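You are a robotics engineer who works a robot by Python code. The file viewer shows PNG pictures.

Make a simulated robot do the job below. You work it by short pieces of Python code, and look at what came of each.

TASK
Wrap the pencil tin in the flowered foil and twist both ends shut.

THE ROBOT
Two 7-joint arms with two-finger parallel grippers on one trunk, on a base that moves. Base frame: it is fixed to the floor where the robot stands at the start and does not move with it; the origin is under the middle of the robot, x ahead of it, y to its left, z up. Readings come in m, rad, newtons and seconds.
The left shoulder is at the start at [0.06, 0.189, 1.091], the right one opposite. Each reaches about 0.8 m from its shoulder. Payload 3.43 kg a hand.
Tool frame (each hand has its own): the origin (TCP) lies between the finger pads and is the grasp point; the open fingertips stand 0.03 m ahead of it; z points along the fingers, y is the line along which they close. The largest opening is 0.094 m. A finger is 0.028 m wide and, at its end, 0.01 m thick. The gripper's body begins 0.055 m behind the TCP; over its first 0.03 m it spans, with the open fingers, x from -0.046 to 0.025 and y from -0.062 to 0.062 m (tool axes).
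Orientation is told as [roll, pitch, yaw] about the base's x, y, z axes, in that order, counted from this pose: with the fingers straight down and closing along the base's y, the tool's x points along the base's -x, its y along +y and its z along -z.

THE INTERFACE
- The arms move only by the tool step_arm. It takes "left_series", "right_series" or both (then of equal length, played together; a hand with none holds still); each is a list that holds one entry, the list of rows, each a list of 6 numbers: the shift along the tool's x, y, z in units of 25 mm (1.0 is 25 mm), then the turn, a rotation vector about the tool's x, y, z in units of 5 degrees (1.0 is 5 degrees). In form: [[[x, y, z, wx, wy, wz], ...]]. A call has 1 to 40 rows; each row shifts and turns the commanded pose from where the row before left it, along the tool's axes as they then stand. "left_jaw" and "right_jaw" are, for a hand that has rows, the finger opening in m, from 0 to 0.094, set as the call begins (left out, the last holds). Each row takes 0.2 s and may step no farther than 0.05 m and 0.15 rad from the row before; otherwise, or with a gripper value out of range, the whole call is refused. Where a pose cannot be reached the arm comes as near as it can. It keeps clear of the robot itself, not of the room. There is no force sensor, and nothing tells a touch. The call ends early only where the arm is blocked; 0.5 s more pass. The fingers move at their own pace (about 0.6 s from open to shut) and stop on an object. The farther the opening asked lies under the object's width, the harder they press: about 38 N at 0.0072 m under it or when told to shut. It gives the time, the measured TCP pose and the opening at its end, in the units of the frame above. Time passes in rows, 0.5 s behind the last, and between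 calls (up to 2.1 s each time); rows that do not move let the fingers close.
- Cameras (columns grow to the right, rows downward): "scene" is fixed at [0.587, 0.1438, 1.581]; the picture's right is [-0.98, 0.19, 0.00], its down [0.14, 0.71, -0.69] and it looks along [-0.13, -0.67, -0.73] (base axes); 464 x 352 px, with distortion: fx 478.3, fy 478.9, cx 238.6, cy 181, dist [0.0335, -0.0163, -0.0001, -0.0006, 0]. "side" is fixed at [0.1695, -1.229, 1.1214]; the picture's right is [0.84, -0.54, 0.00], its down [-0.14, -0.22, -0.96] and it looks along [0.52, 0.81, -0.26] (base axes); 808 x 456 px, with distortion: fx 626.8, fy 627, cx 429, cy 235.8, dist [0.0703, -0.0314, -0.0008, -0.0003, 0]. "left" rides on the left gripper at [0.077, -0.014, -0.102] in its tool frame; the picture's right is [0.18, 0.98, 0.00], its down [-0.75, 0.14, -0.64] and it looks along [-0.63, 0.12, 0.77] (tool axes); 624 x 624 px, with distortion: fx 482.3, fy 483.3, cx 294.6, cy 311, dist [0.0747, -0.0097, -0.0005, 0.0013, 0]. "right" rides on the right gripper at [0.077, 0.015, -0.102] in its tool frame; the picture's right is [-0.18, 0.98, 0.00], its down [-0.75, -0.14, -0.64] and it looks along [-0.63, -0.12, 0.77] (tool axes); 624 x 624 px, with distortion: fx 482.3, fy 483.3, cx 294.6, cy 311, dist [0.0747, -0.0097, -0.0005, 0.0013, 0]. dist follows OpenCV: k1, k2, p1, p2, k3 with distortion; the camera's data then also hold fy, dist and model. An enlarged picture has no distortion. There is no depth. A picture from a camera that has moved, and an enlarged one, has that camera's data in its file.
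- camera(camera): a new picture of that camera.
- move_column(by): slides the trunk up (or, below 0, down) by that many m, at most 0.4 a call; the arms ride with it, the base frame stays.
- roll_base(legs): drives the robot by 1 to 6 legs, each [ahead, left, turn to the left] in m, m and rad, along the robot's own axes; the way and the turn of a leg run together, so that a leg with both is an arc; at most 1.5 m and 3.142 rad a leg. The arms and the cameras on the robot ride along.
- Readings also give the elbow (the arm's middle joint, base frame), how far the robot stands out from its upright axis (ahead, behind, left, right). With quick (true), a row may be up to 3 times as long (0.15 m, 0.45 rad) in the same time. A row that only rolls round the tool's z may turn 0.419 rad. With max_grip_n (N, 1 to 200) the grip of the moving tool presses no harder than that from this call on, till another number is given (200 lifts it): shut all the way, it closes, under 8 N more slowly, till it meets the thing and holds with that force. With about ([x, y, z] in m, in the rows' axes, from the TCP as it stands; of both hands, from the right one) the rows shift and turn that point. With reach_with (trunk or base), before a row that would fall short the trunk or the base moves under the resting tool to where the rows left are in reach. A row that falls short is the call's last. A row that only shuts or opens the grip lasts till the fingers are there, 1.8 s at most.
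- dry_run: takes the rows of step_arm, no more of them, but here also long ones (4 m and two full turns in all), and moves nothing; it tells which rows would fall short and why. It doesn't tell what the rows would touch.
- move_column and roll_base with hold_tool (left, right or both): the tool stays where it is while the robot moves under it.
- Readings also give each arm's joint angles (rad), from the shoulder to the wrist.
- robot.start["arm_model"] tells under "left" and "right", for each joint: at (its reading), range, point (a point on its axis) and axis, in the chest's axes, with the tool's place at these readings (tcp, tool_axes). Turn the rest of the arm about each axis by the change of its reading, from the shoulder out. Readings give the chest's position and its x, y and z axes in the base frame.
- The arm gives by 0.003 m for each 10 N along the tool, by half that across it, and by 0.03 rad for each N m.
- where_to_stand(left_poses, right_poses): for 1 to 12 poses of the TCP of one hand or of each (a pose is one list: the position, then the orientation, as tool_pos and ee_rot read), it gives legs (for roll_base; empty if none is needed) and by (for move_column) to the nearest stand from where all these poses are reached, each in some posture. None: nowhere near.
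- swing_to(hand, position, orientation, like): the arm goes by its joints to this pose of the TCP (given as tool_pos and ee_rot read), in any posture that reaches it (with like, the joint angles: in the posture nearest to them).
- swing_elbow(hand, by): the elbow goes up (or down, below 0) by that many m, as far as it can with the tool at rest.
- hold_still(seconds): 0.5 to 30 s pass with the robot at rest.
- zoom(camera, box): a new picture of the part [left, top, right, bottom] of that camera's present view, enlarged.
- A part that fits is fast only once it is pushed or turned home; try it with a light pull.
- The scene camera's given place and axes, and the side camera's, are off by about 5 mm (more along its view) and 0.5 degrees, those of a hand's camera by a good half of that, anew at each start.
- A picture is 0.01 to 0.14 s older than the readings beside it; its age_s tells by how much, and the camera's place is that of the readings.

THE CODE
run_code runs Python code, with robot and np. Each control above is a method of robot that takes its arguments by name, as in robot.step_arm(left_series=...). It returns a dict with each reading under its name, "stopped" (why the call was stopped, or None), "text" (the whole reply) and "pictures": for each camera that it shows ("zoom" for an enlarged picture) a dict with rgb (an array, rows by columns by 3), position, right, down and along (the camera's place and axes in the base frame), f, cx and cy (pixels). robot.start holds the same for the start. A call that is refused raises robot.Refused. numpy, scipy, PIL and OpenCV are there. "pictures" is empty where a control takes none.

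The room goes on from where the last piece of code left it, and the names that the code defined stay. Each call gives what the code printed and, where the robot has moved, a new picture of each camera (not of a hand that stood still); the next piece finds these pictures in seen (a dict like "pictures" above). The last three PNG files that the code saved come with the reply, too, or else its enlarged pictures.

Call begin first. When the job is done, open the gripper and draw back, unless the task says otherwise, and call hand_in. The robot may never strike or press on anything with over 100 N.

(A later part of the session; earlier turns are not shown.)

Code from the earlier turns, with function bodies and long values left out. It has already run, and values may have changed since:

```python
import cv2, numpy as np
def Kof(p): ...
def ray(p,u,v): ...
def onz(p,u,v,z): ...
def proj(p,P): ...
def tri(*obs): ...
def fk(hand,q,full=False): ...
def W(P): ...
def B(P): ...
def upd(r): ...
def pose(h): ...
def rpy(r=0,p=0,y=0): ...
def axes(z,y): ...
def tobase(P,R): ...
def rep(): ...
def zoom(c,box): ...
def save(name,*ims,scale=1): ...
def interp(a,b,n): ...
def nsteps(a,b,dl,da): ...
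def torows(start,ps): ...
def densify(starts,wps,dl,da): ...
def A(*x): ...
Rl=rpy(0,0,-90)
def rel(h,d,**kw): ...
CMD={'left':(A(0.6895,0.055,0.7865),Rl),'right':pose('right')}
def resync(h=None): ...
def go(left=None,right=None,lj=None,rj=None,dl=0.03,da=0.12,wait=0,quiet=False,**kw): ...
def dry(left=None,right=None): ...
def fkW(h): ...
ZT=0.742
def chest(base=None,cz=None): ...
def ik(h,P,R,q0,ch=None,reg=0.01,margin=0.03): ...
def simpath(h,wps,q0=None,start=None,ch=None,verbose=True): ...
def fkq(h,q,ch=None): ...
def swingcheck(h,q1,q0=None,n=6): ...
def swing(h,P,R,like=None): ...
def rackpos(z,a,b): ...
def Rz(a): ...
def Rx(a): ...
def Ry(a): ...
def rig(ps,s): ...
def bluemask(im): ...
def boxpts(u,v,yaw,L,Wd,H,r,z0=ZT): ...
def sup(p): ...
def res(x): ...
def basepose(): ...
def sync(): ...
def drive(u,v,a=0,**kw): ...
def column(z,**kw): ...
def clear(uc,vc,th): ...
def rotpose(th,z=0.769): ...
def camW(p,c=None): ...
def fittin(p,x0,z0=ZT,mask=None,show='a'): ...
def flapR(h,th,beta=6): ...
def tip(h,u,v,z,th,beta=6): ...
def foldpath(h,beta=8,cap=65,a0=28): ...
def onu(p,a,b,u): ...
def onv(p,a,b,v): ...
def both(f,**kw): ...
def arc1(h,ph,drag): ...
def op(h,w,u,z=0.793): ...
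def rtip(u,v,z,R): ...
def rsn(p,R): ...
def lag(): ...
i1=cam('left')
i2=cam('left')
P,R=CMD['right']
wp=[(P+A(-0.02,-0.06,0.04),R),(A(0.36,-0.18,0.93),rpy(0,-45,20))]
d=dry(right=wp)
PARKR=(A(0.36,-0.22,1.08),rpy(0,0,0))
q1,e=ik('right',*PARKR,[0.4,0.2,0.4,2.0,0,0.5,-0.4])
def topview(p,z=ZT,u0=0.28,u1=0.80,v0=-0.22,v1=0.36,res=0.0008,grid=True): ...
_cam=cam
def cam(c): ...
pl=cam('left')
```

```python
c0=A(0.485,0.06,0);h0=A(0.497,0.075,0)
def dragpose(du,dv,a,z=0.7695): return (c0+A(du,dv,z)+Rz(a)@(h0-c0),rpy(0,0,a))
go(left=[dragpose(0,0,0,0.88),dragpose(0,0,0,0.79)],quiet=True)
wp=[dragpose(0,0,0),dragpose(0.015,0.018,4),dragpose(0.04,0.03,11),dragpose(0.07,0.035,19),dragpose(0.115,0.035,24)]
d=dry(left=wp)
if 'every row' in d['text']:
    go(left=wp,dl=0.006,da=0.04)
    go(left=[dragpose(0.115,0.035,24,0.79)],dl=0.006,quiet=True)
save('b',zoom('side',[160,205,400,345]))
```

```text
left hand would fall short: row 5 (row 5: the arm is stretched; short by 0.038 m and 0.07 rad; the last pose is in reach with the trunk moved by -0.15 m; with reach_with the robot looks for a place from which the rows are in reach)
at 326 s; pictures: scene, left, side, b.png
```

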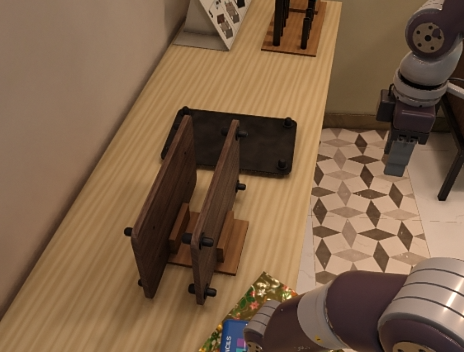

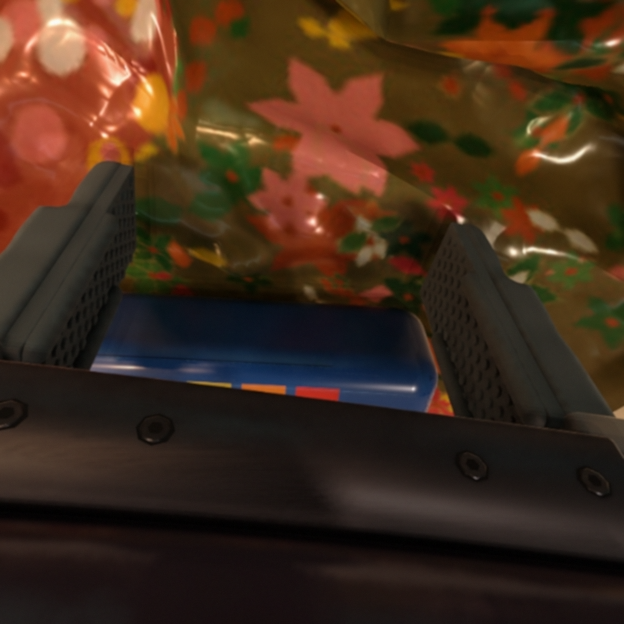

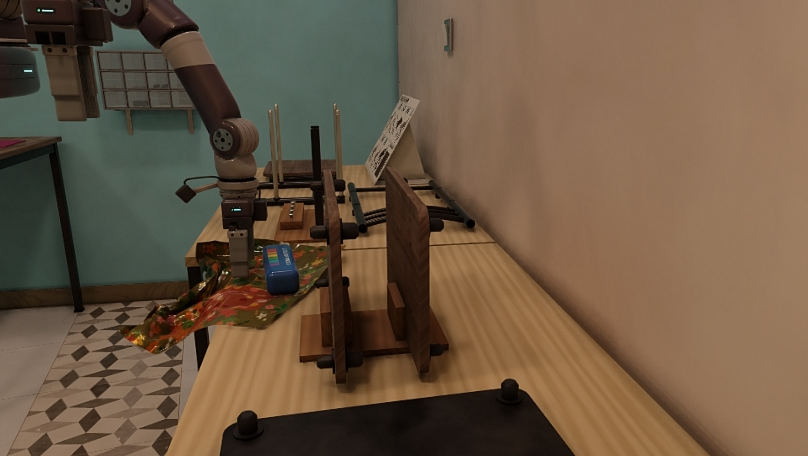

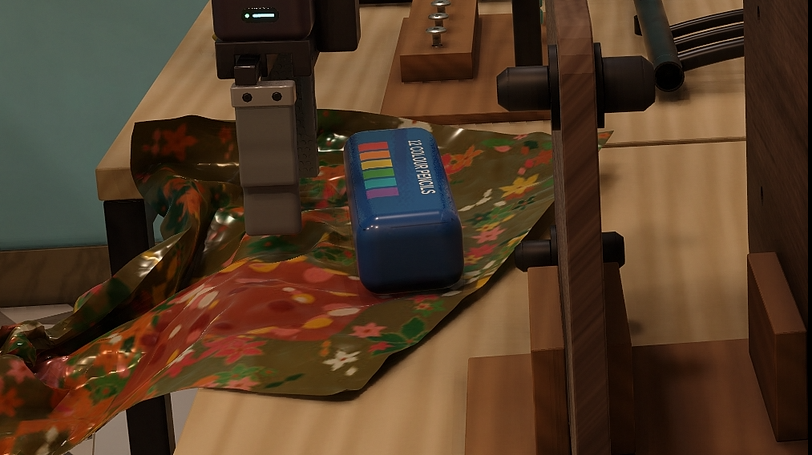

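```python
go(left=[dragpose(0,0,0,0.87)],quiet=True)
drive(0.078,0.09,0,hold_tool='left');column(1.19,hold_tool='left')
go(left=[dragpose(0,0,0,0.79)],quiet=True)
d=dry(left=wp)
if 'every row' in d['text']:
    go(left=wp,dl=0.006,da=0.04)
    go(left=[dragpose(0.115,0.035,24,0.79)],dl=0.006,quiet=True)
save('b',zoom('side',[160,205,400,345]))
```

```text
base [0.0805 0.091  0.001 ] None
chest 1.1919 None
every row is in reach
left at [0.6044 0.1132 0.7715] err [-0.4 -0.4  2. ] ang [-0.2  0.4  0. ] w 0.0939 q [-0.35  1.44  0.1   1.03  0.01  0.58  0.76]
at 338 s; pictures: scene, right, left, side, b.png
```

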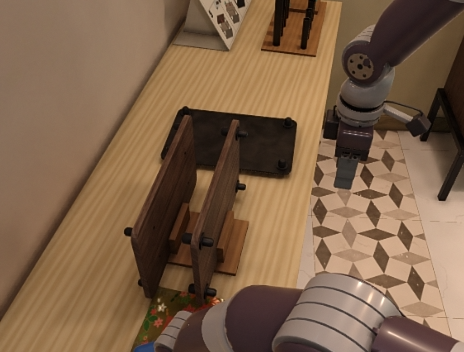

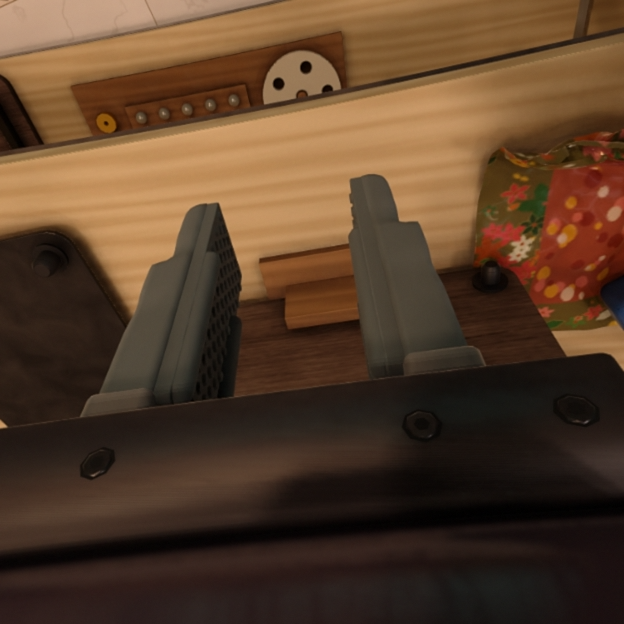

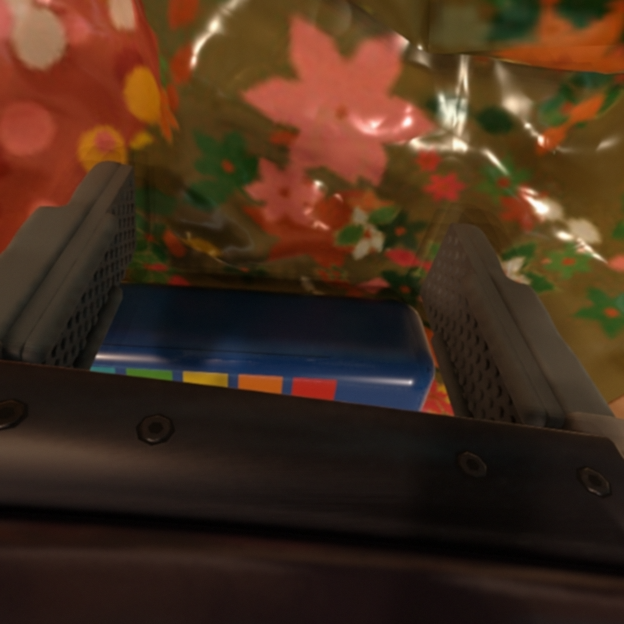

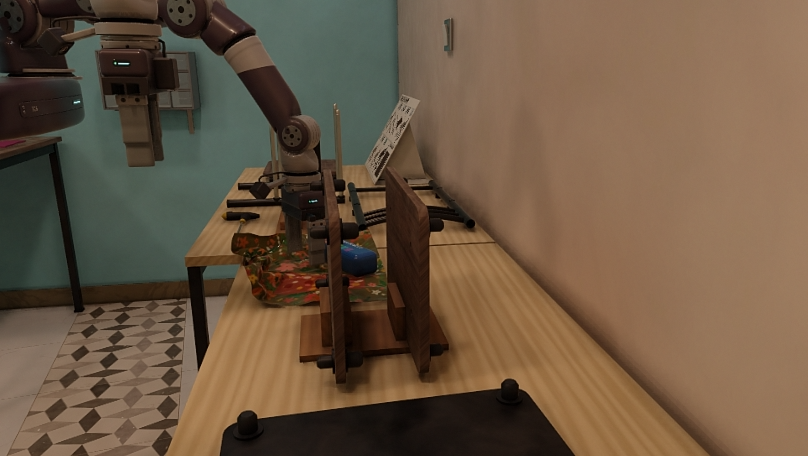

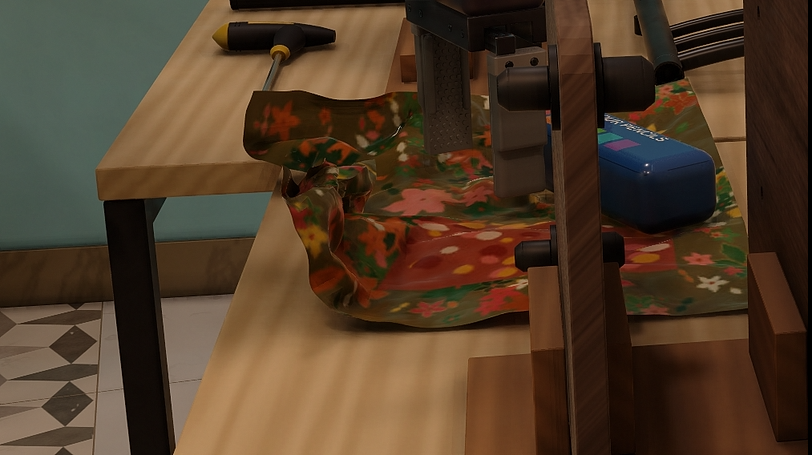

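```python
go(left=[dragpose(0.11,0.035,20,0.88),(A(0.50,0.10,1.08),rpy(0,2,0))],quiet=True)
pl=cam('left');save('a',topview(pl,u0=0.38,u1=0.82));save('b',zoom('side',[200,210,400,325]))
go(right=(A(0.50,-0.08,0.98),axes(A(0.1,0.25,-1),A(-1,0,0))),quiet=True)
```

```text
at 345 s; pictures: scene, right, left, side, a.png, b.png
```

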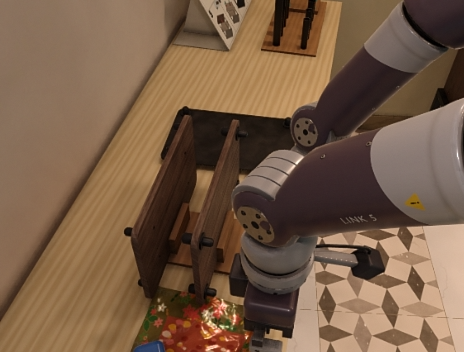

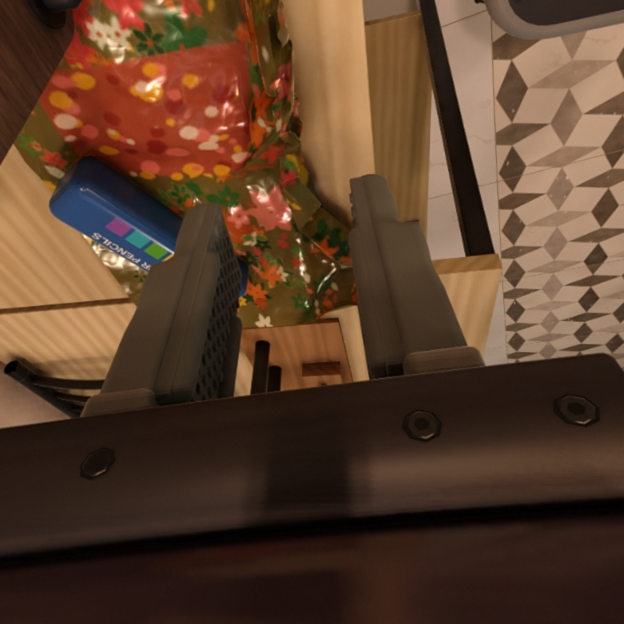

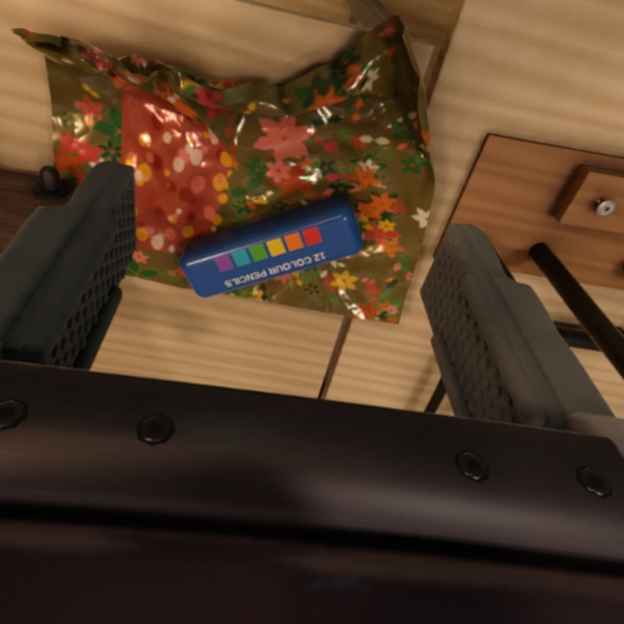

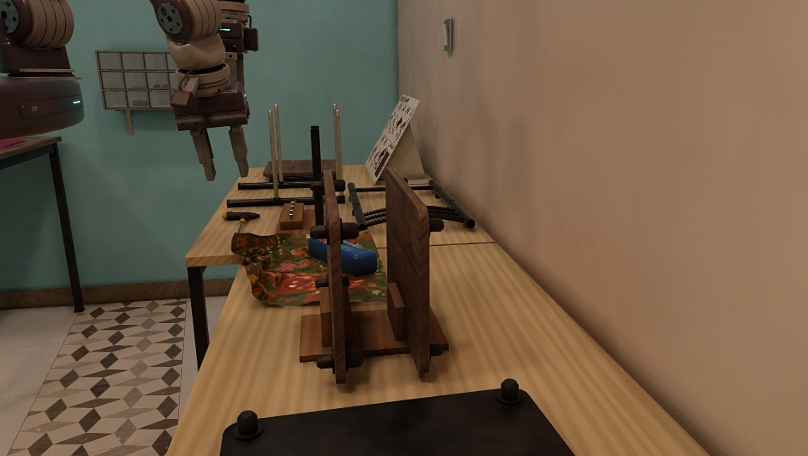

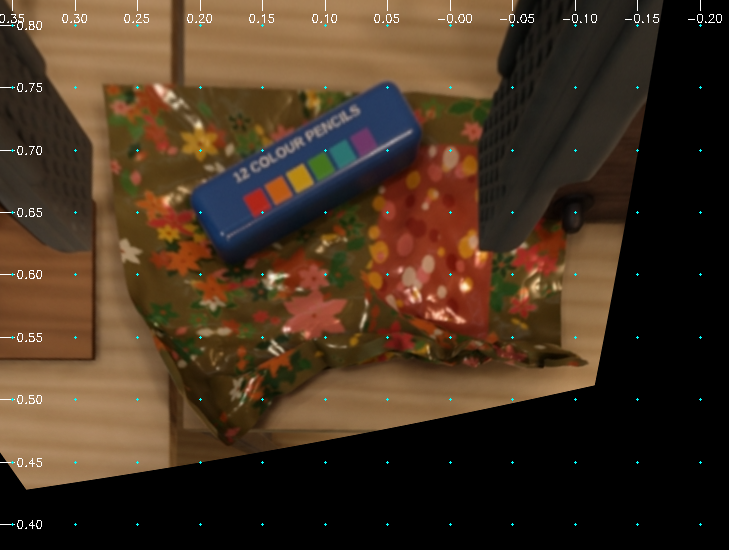

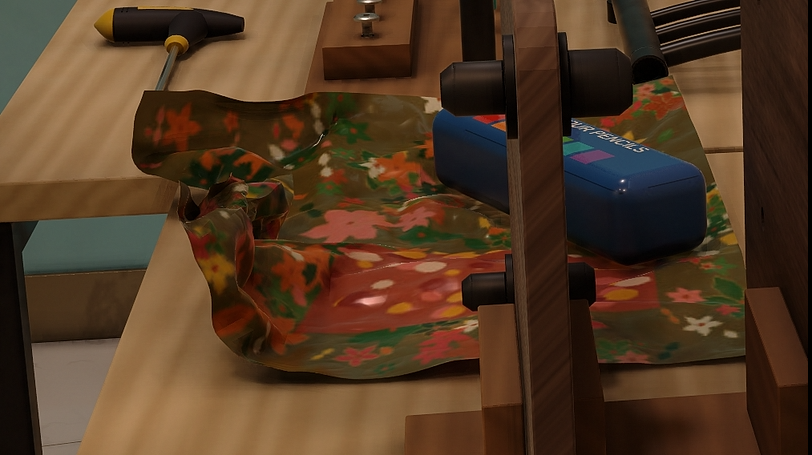

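```python
Rr0=rpy(0,0,0)
rw=[(A(0.56,-0.01,0.92),rpy(0,0,20)),(A(0.595,0.02,0.80),Rr0)]
Rw=rpy(0,0,30)
lw=[(A(0.55,0.19,0.95),Rw),(A(0.56,0.175,0.80),Rw)]
simpath('right',rw);d=dry(right=rw,left=lw)
if 'every row' in d['text']:
    go(right=rw,left=lw,lj=0.0,rj=0.0,max_grip_n=200)
    go(right=(A(0.595,0.02,0.769),Rr0),left=(A(0.56,0.175,0.777),Rw),dl=0.006);print(fkW('right')[0],fkW('left')[0])
save('b',zoom('side',[200,210,400,325]))
```

```text
[ 0.56 -0.01  0.92] q [-0.2   0.68  0.52  1.41  0.    0.53 -0.15] err 0.0
  [0.595 0.02  0.8  ] q [-0.25  1.14  0.44  1.04  0.    0.52  0.25] err 0.0
every row is in reach
left at [0.5599 0.1747 0.7971] err [-0.1 -0.3 -2.9] ang [-0.2  0.  -0.1] w 0.0001 q [-0.25  1.13  0.3   1.36  0.01  0.35  0.77]
right at [0.5964 0.0196 0.801 ] err [ 1.4 -0.4  1. ] ang [-0.2  0.1  0. ] w 0.0002 q [-0.25  1.13  0.45  1.02 -0.    0.53  0.26]
left at [0.5605 0.1764 0.7747] err [ 0.5  1.4 -2.3] ang [-0.2  0.  -0.1] w 0.0001 q [-0.25  1.2   0.3   1.3   0.01  0.34  0.77]
right at [0.5947 0.0201 0.7705] err [-0.3  0.1  1.5] ang [-0.2  0.1  0. ] w 0.0002 q [-0.25  1.23  0.44  0.96 -0.01  0.52  0.26]
[0.5935 0.0215 0.7715] [0.5578 0.1774 0.7758]
at 351 s; pictures: scene, right, left, side, b.png
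```

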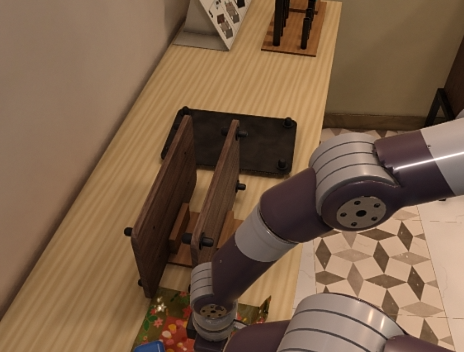

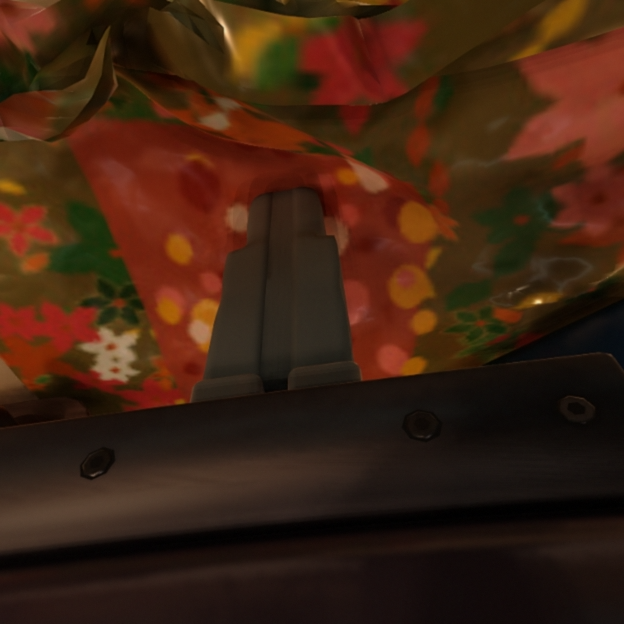

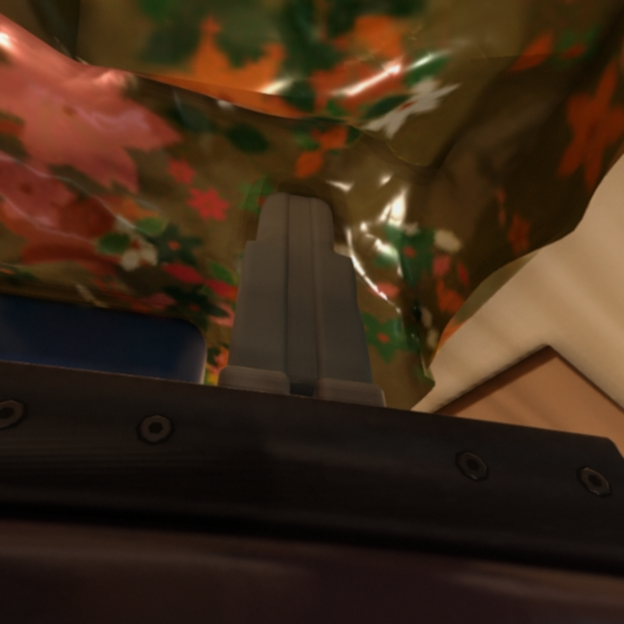

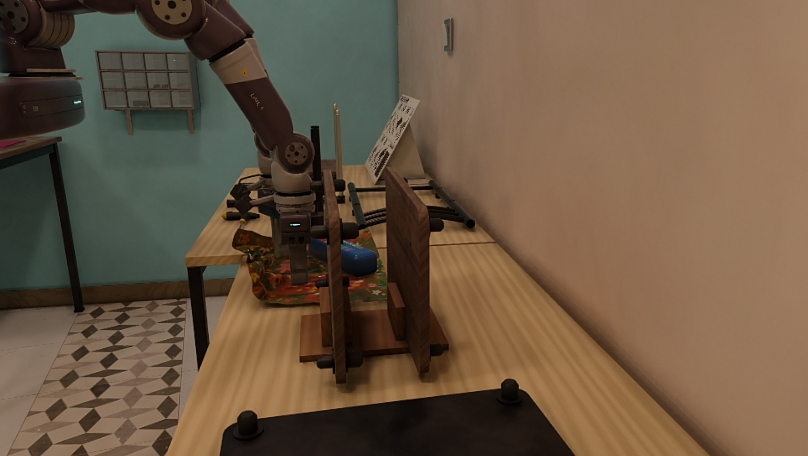

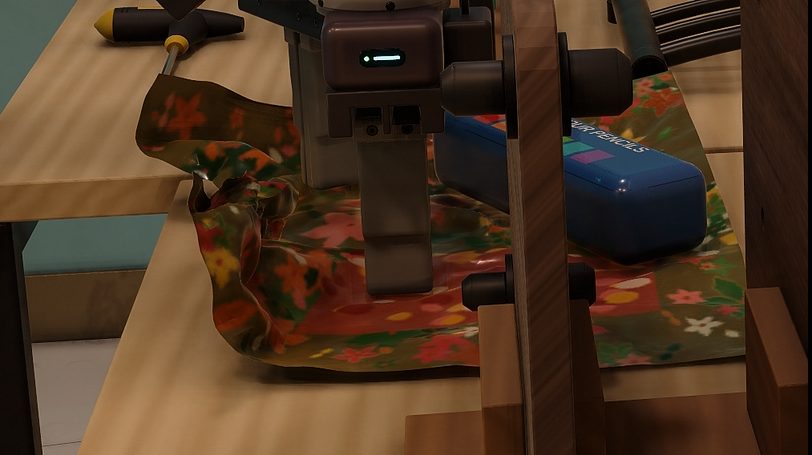

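```python
go(left=[(A(0.535,0.235,0.777),Rw),(A(0.505,0.285,0.777),Rw)],dl=0.006);i1=cam('left');z1=zoom('side',[200,210,400,325])
go(left=[(A(0.50,0.29,0.80),Rw),(A(0.49,0.24,0.90),Rw)],dl=0.015,quiet=True)
save('a',z1,zoom('side',[200,210,400,325]))
```

```text
left at [0.5054 0.2856 0.7774] err [0.4 0.6 0.4] ang [-0.2  0.   0.1] w 0.0001 q [0.01 1.12 0.38 1.55 0.03 0.09 0.48]
at 359 s; pictures: scene, left, side, a.png
```

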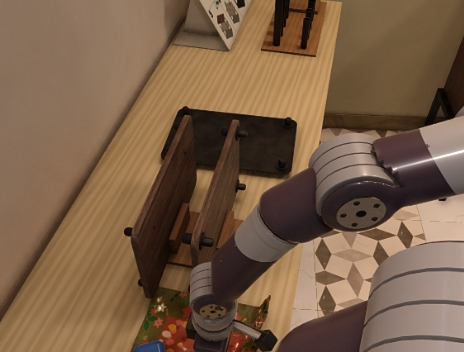

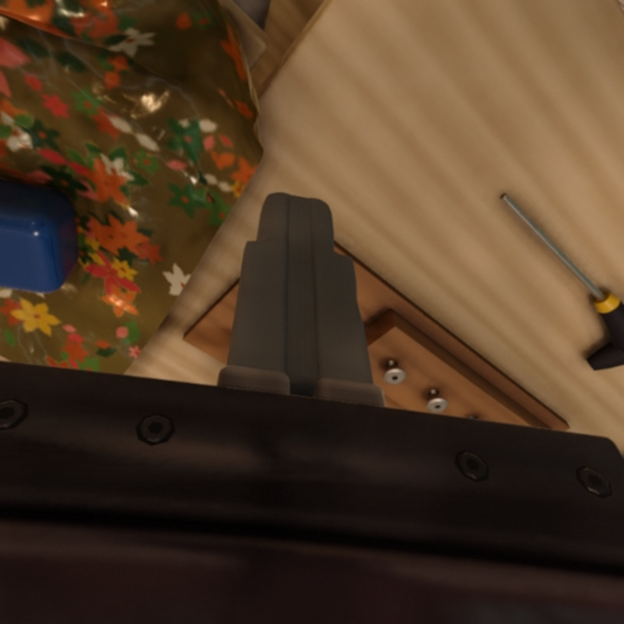

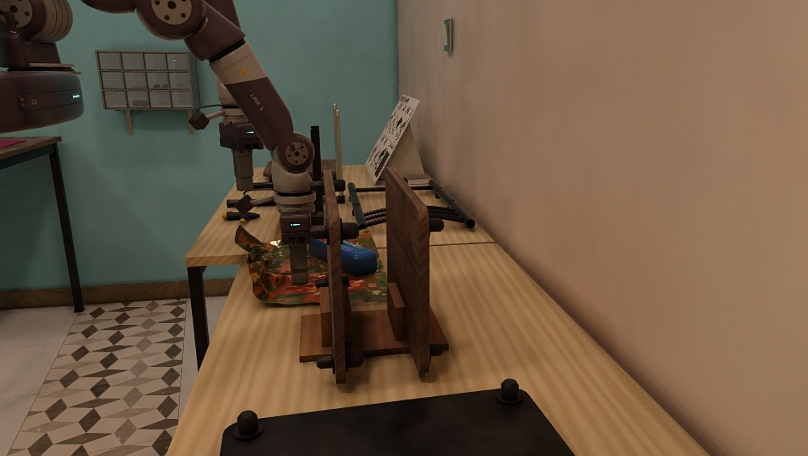

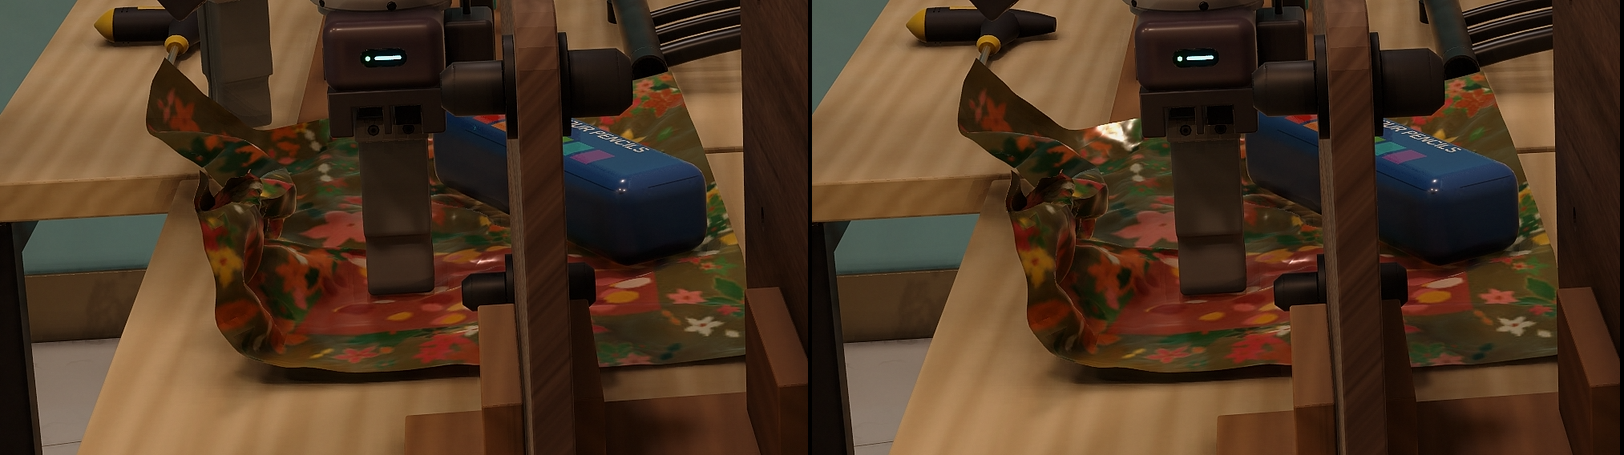

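```python
go(left=[(A(0.48,0.19,0.95),rpy(0,0,0))],lj=0.094,quiet=True);p1=cam('left')
go(left=[(A(0.53,0.21,0.96),Rl)],quiet=True);p2=cam('left')
save('a',p1,p2);save('b',cam('right'))
```

```text
at 364 s; pictures: scene, left, side, a.png, b.png
```

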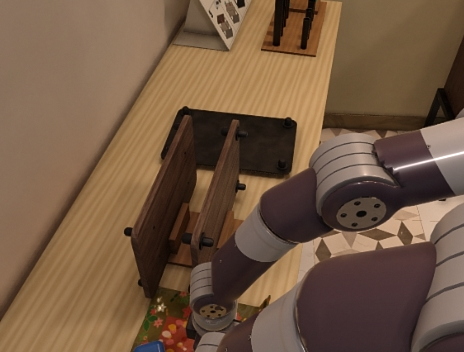

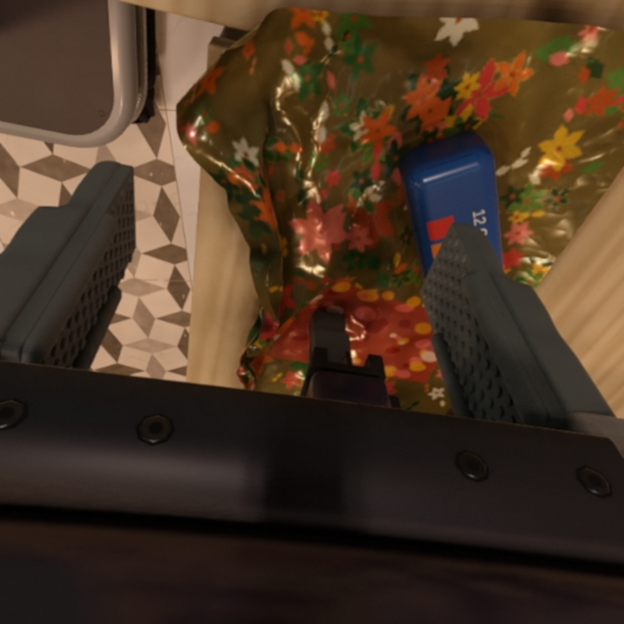

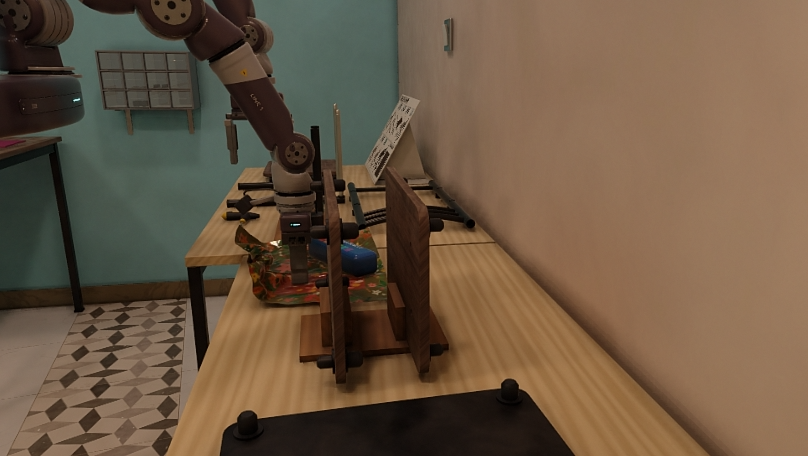

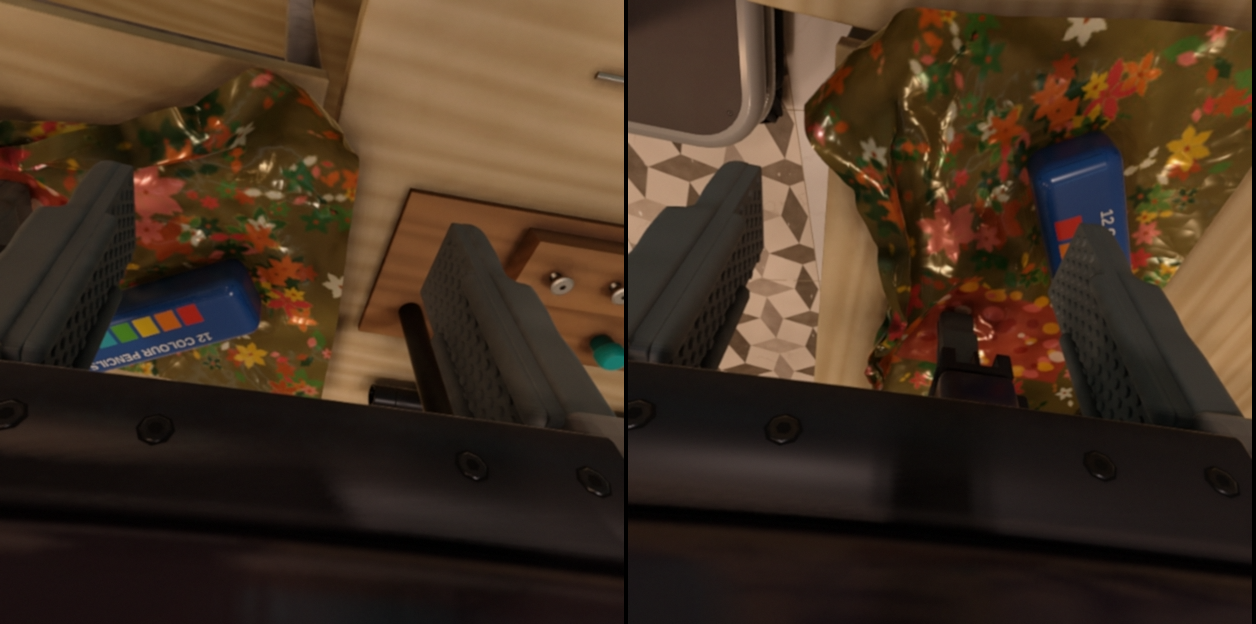

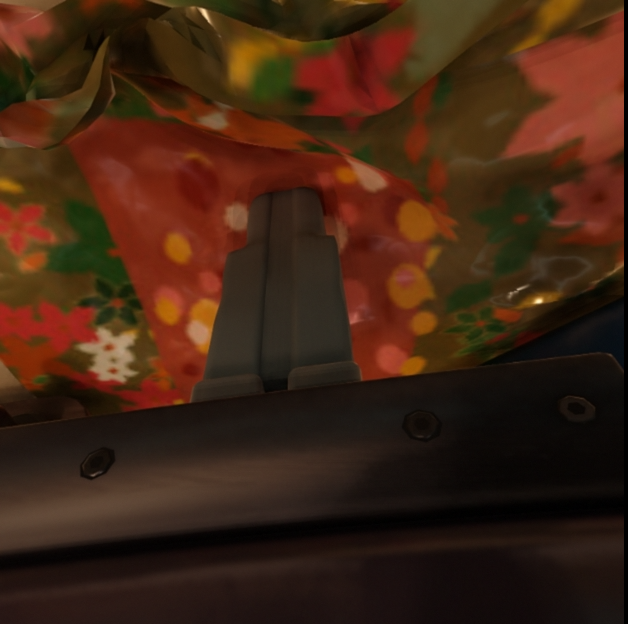

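```python
go(right=(A(0.595,0.02,0.785),Rr0),dl=0.006,quiet=True)
go(right=(A(0.605,0.018,0.787),Rr0),rj=0.05,wait=2,quiet=True)
go(right=(A(0.605,0.018,0.769),Rr0),dl=0.006)
def stroke(h,a,b,R,z=0.777,lift=0.86,jaw=0.0):
    kw={'lj' if h=='left' else 'rj':jaw}
    wp=[(A(*a,lift),R),(A(*a,0.795),R)];wp2=[(A(*a,z),R),(A(*b,z),R)];wp3=[(A(*b,z+0.02),R),(A(*b,lift),R)]
    d=robot.dry_run(**{h+'_series':[torows(CMD[h],wp+wp2+wp3)]})
    if 'every row' not in d['text']: print(d['text']);return False
    go(**{h:wp},quiet=True,**kw);go(**{h:wp2},dl=0.007,quiet=True);print(fkW(h)[0]);go(**{h:wp3},dl=0.02,quiet=True);return True
stroke('left',(0.57,0.165),(0.455,0.175),rpy(0,0,0),jaw=0.0)
save('a',zoom('side',[180,210,380,325]))
go(left=[(A(0.47,0.19,0.95),rpy(0,0,0))],lj=0.094,quiet=True)
```

```text
right at [0.6055 0.0183 0.7714] err [0.5 0.3 2.4] ang [-0.1  0.1  0. ] w 0.0496 q [-0.24  1.28  0.4   0.9  -0.    0.55  0.24]
[0.4547 0.1763 0.7766]
at 378 s; pictures: scene, right, left, side, a.png
```

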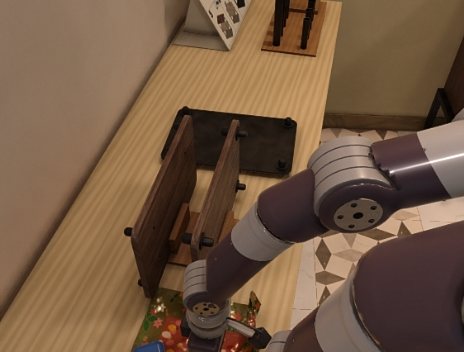

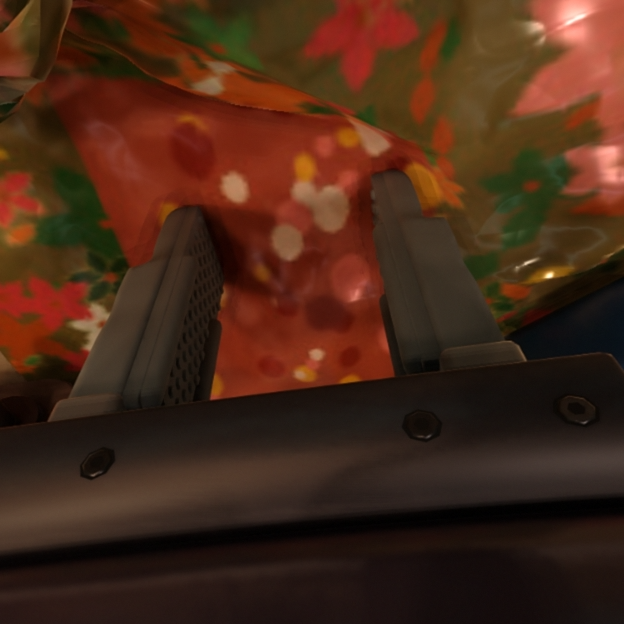

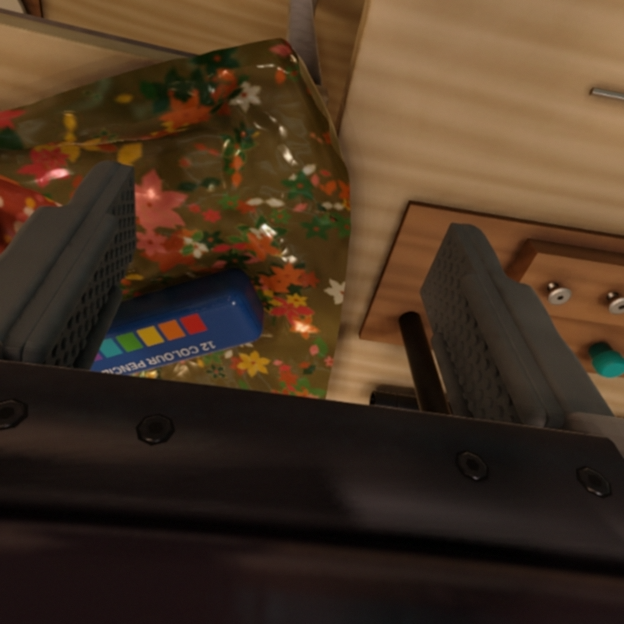

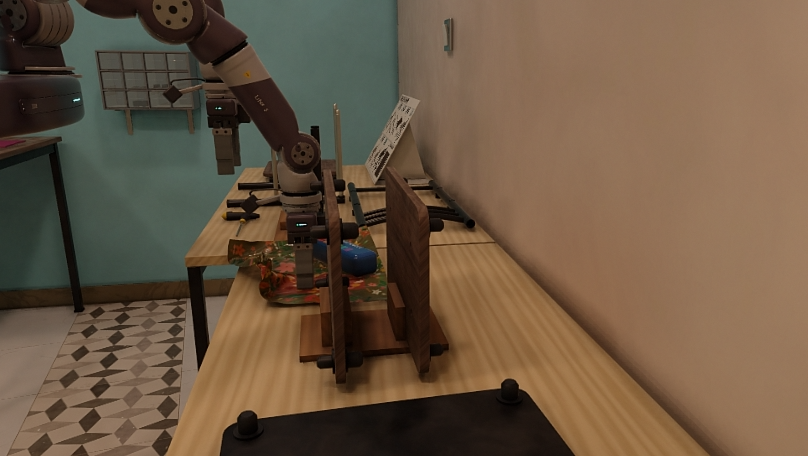

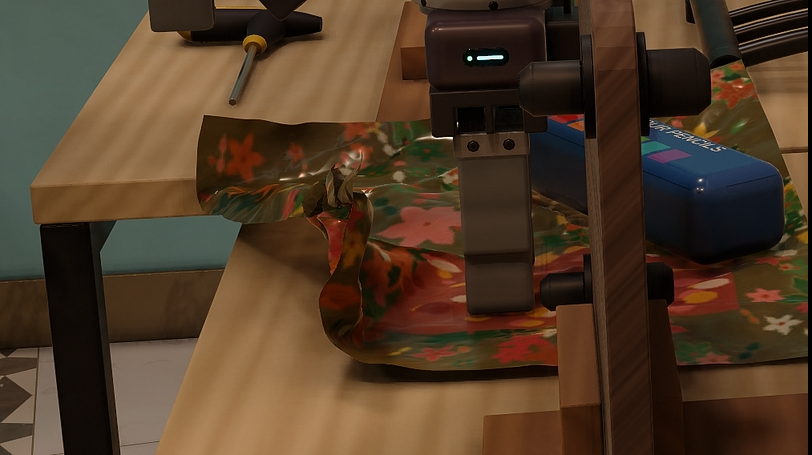

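```python
stroke('left',(0.485,0.175),(0.462,0.285),rpy(0,0,10),jaw=0.0)
save('a',zoom('side',[180,210,380,325]))
# left pins, right strokes
go(left=[(A(0.56,0.20,0.88),rpy(0,0,0)),(A(0.575,0.195,0.79),rpy(0,0,0))],lj=0.05,quiet=True)
go(left=(A(0.575,0.195,0.769),rpy(0,0,0)),right=(A(0.605,0.018,0.79),Rr0),dl=0.006)
stroke('right',(0.585,0.035),(0.46,0.035),Rr0,jaw=0.018)
save('b',zoom('side',[180,210,380,325]))
go(right=[(A(0.47,0.0,0.95),rpy(0,0,0))],rj=0.094,quiet=True)
```

```text
[0.461  0.2857 0.7763]
left at [0.573  0.193  0.7715] err [-2.  -2.   2.5] ang [ 0.1 -0.1 -0.2] w 0.0498 q [-0.2   1.15  0.39  1.2  -0.    0.39  0.2 ]
right at [0.6052 0.0179 0.7898] err [ 0.2 -0.1 -0.2] ang [-0.3  0.1  0.1] w 0.0498 q [-0.24  1.16  0.43  0.99 -0.    0.56  0.24]
[0.4604 0.0366 0.7783]
at 399 s; pictures: scene, right, left, side, a.png, b.png
```

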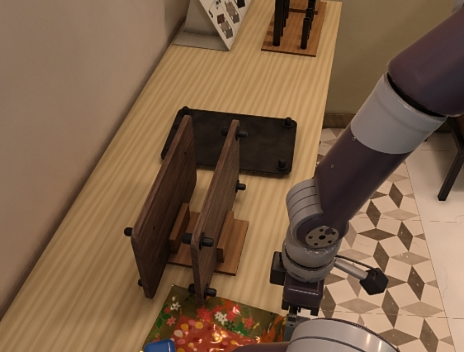

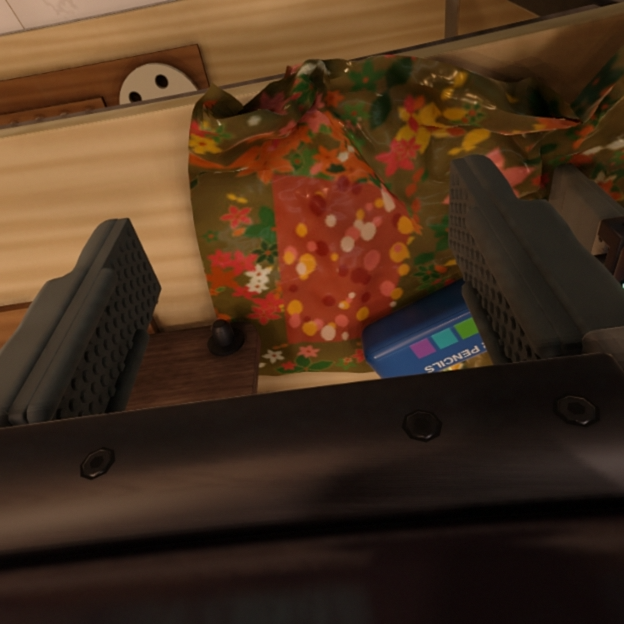

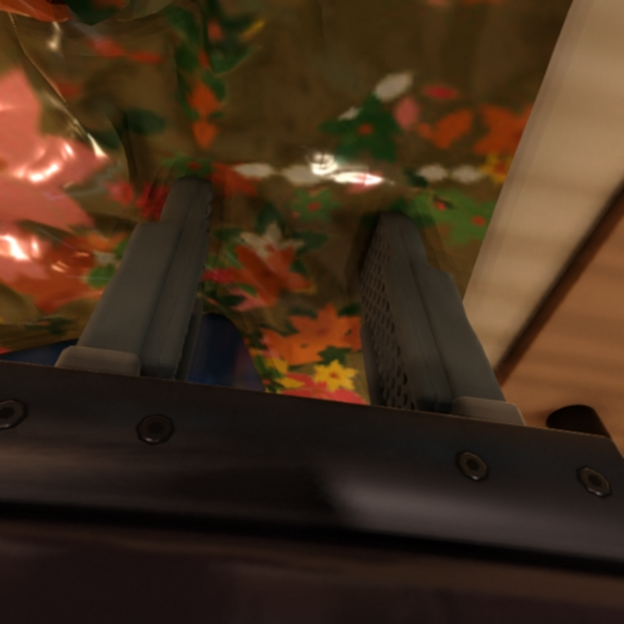

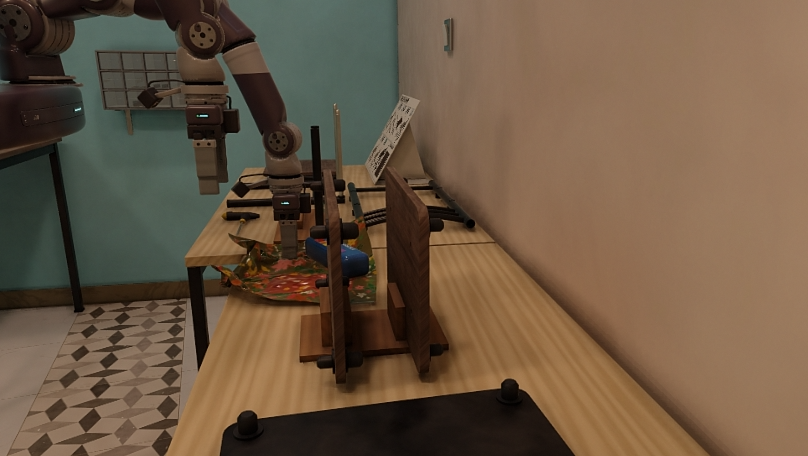

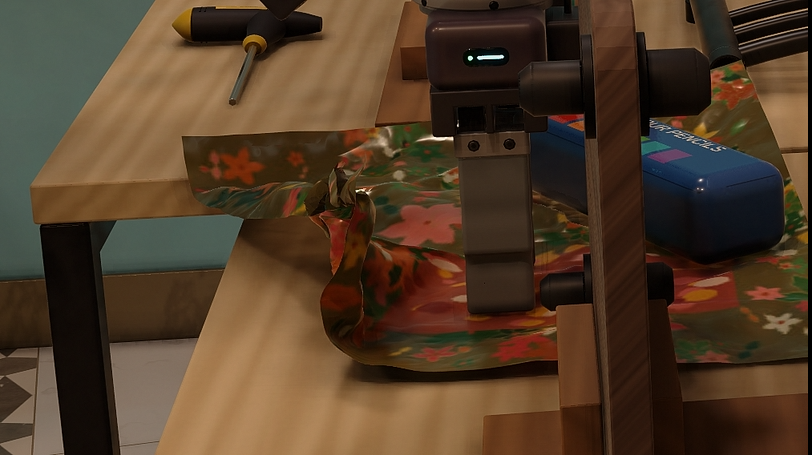

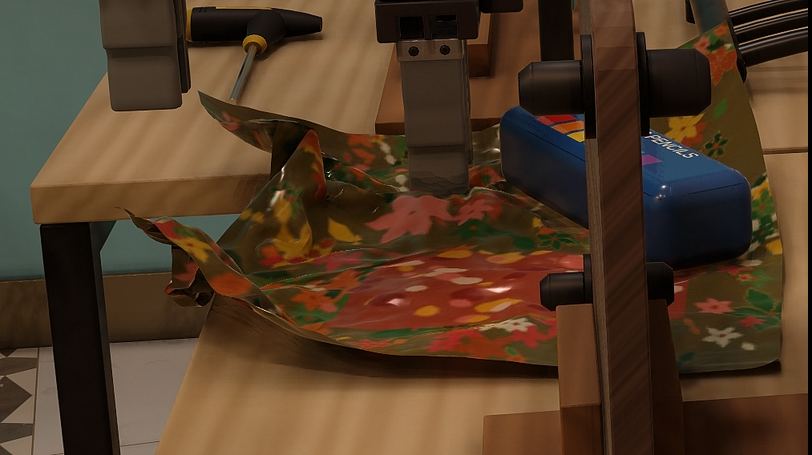

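```python
go(left=(A(0.575,0.195,0.79),rpy(0,0,0)),dl=0.006,quiet=True)
go(left=[(A(0.56,0.19,0.88),rpy(0,0,0)),(A(0.47,0.10,1.08),rpy(0,2,0))],right=[(A(0.45,-0.05,0.98),rpy(0,0,0)),(A(0.44,-0.16,1.02),rpy(0,0,0))],lj=0.094,quiet=True)
pl=cam('left');save('a',topview(pl,u0=0.38,u1=0.82));save('b',zoom('side',[180,210,400,335]))
```

```text
at 404 s; pictures: scene, right, left, side, a.png, b.png
```

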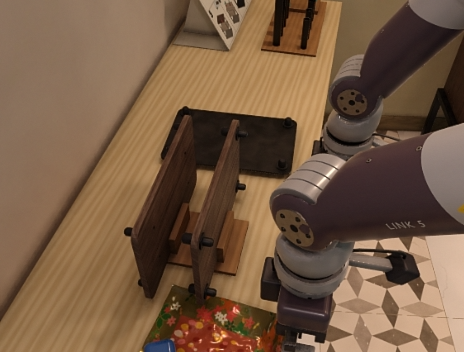

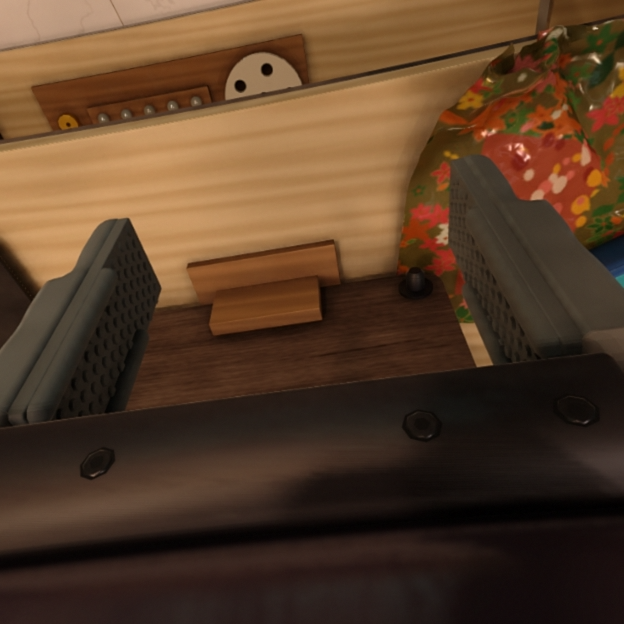

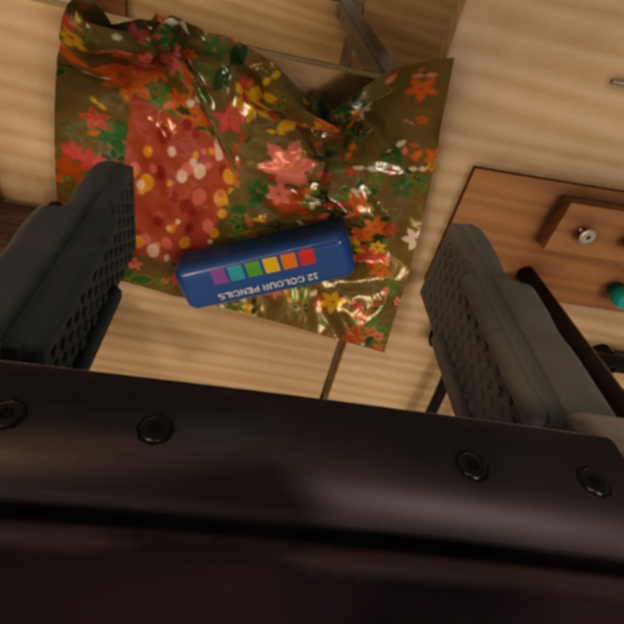

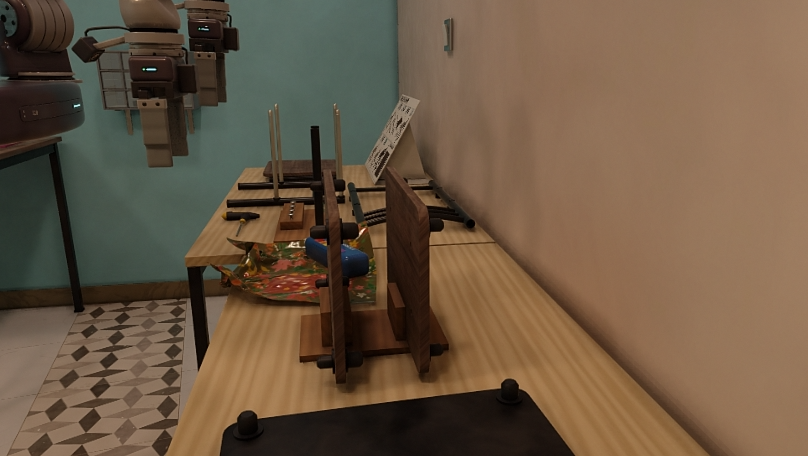

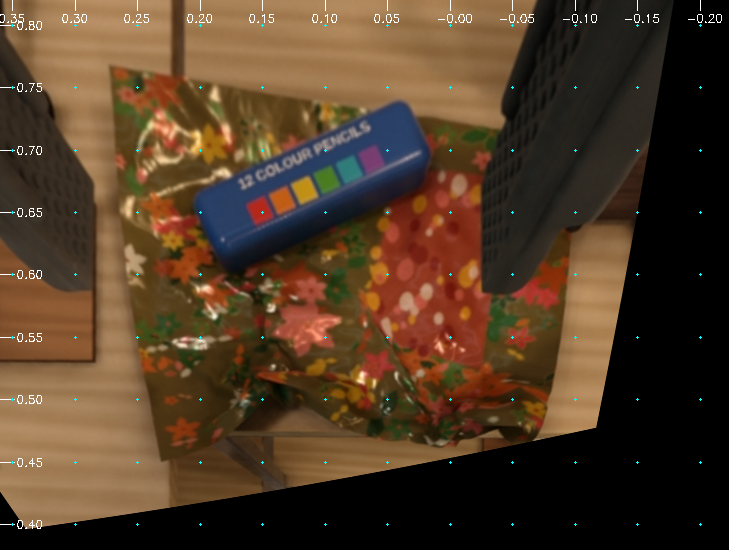

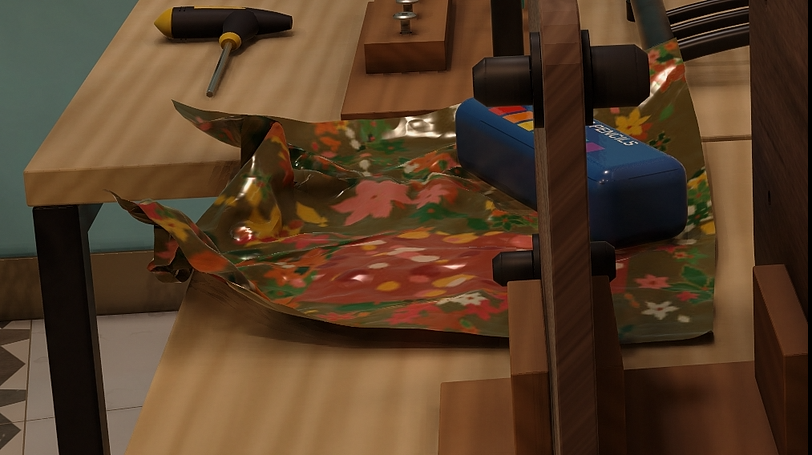

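```python
Rr9=rpy(0,0,90)
lw=[(A(0.50,0.215,0.92),Rl),(A(0.50,0.218,0.80),Rl)];rw=[(A(0.52,-0.05,0.92),Rr9),(A(0.52,-0.045,0.80),Rr9)]
d=dry(left=lw+[(A(0.50,0.245,0.77),Rl)],right=rw+[(A(0.52,-0.06,0.77),Rr9)])
if 'every row' in d['text']:
    go(left=lw,right=rw,lj=0.0,rj=0.0,quiet=True)
    go(left=(A(0.50,0.218,0.7695),Rl),right=(A(0.52,-0.045,0.7695),Rr9),dl=0.005)
    i1=cam('right')
    go(left=(A(0.50,0.238,0.7695),Rl),right=(A(0.52,-0.053,0.7695),Rr9),dl=0.003)
    print(fkW('left')[0],fkW('right')[0]);save('a',i1,cam('right'));save('b',zoom('side',[180,210,400,335]))
```

```text
every row is in reach
left at [0.5008 0.2171 0.7706] err [ 0.8 -0.9  1.1] ang [ 0.1 -0.1 -0.3] w 0.0002 q [-0.18  0.98  0.59  1.42 -0.01  0.14 -1.39]
right at [ 0.522  -0.0456  0.7701] err [ 2.  -0.6  0.6] ang [-0.1 -0.2 -0.2] w 0.0002 q [-0.13  0.98  0.65  1.28 -0.01  0.23 -1.43]
left at [0.501  0.2358 0.7709] err [ 1.  -2.2  1.4] ang [-0.1 -0.2 -0.5] w 0.0002 q [-0.13  0.98  0.6   1.43 -0.    0.13 -1.45]
right at [ 0.5232 -0.051   0.772 ] err [3.2 2.  2.5] ang [-0.  -0.3 -0.2] w 0.0002 q [-0.12  0.97  0.65  1.29  0.    0.22 -1.45]
[0.5006 0.2356 0.7723] [ 0.5216 -0.0513  0.7723]
at 412 s; pictures: scene, right, left, side, a.png, b.png
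```

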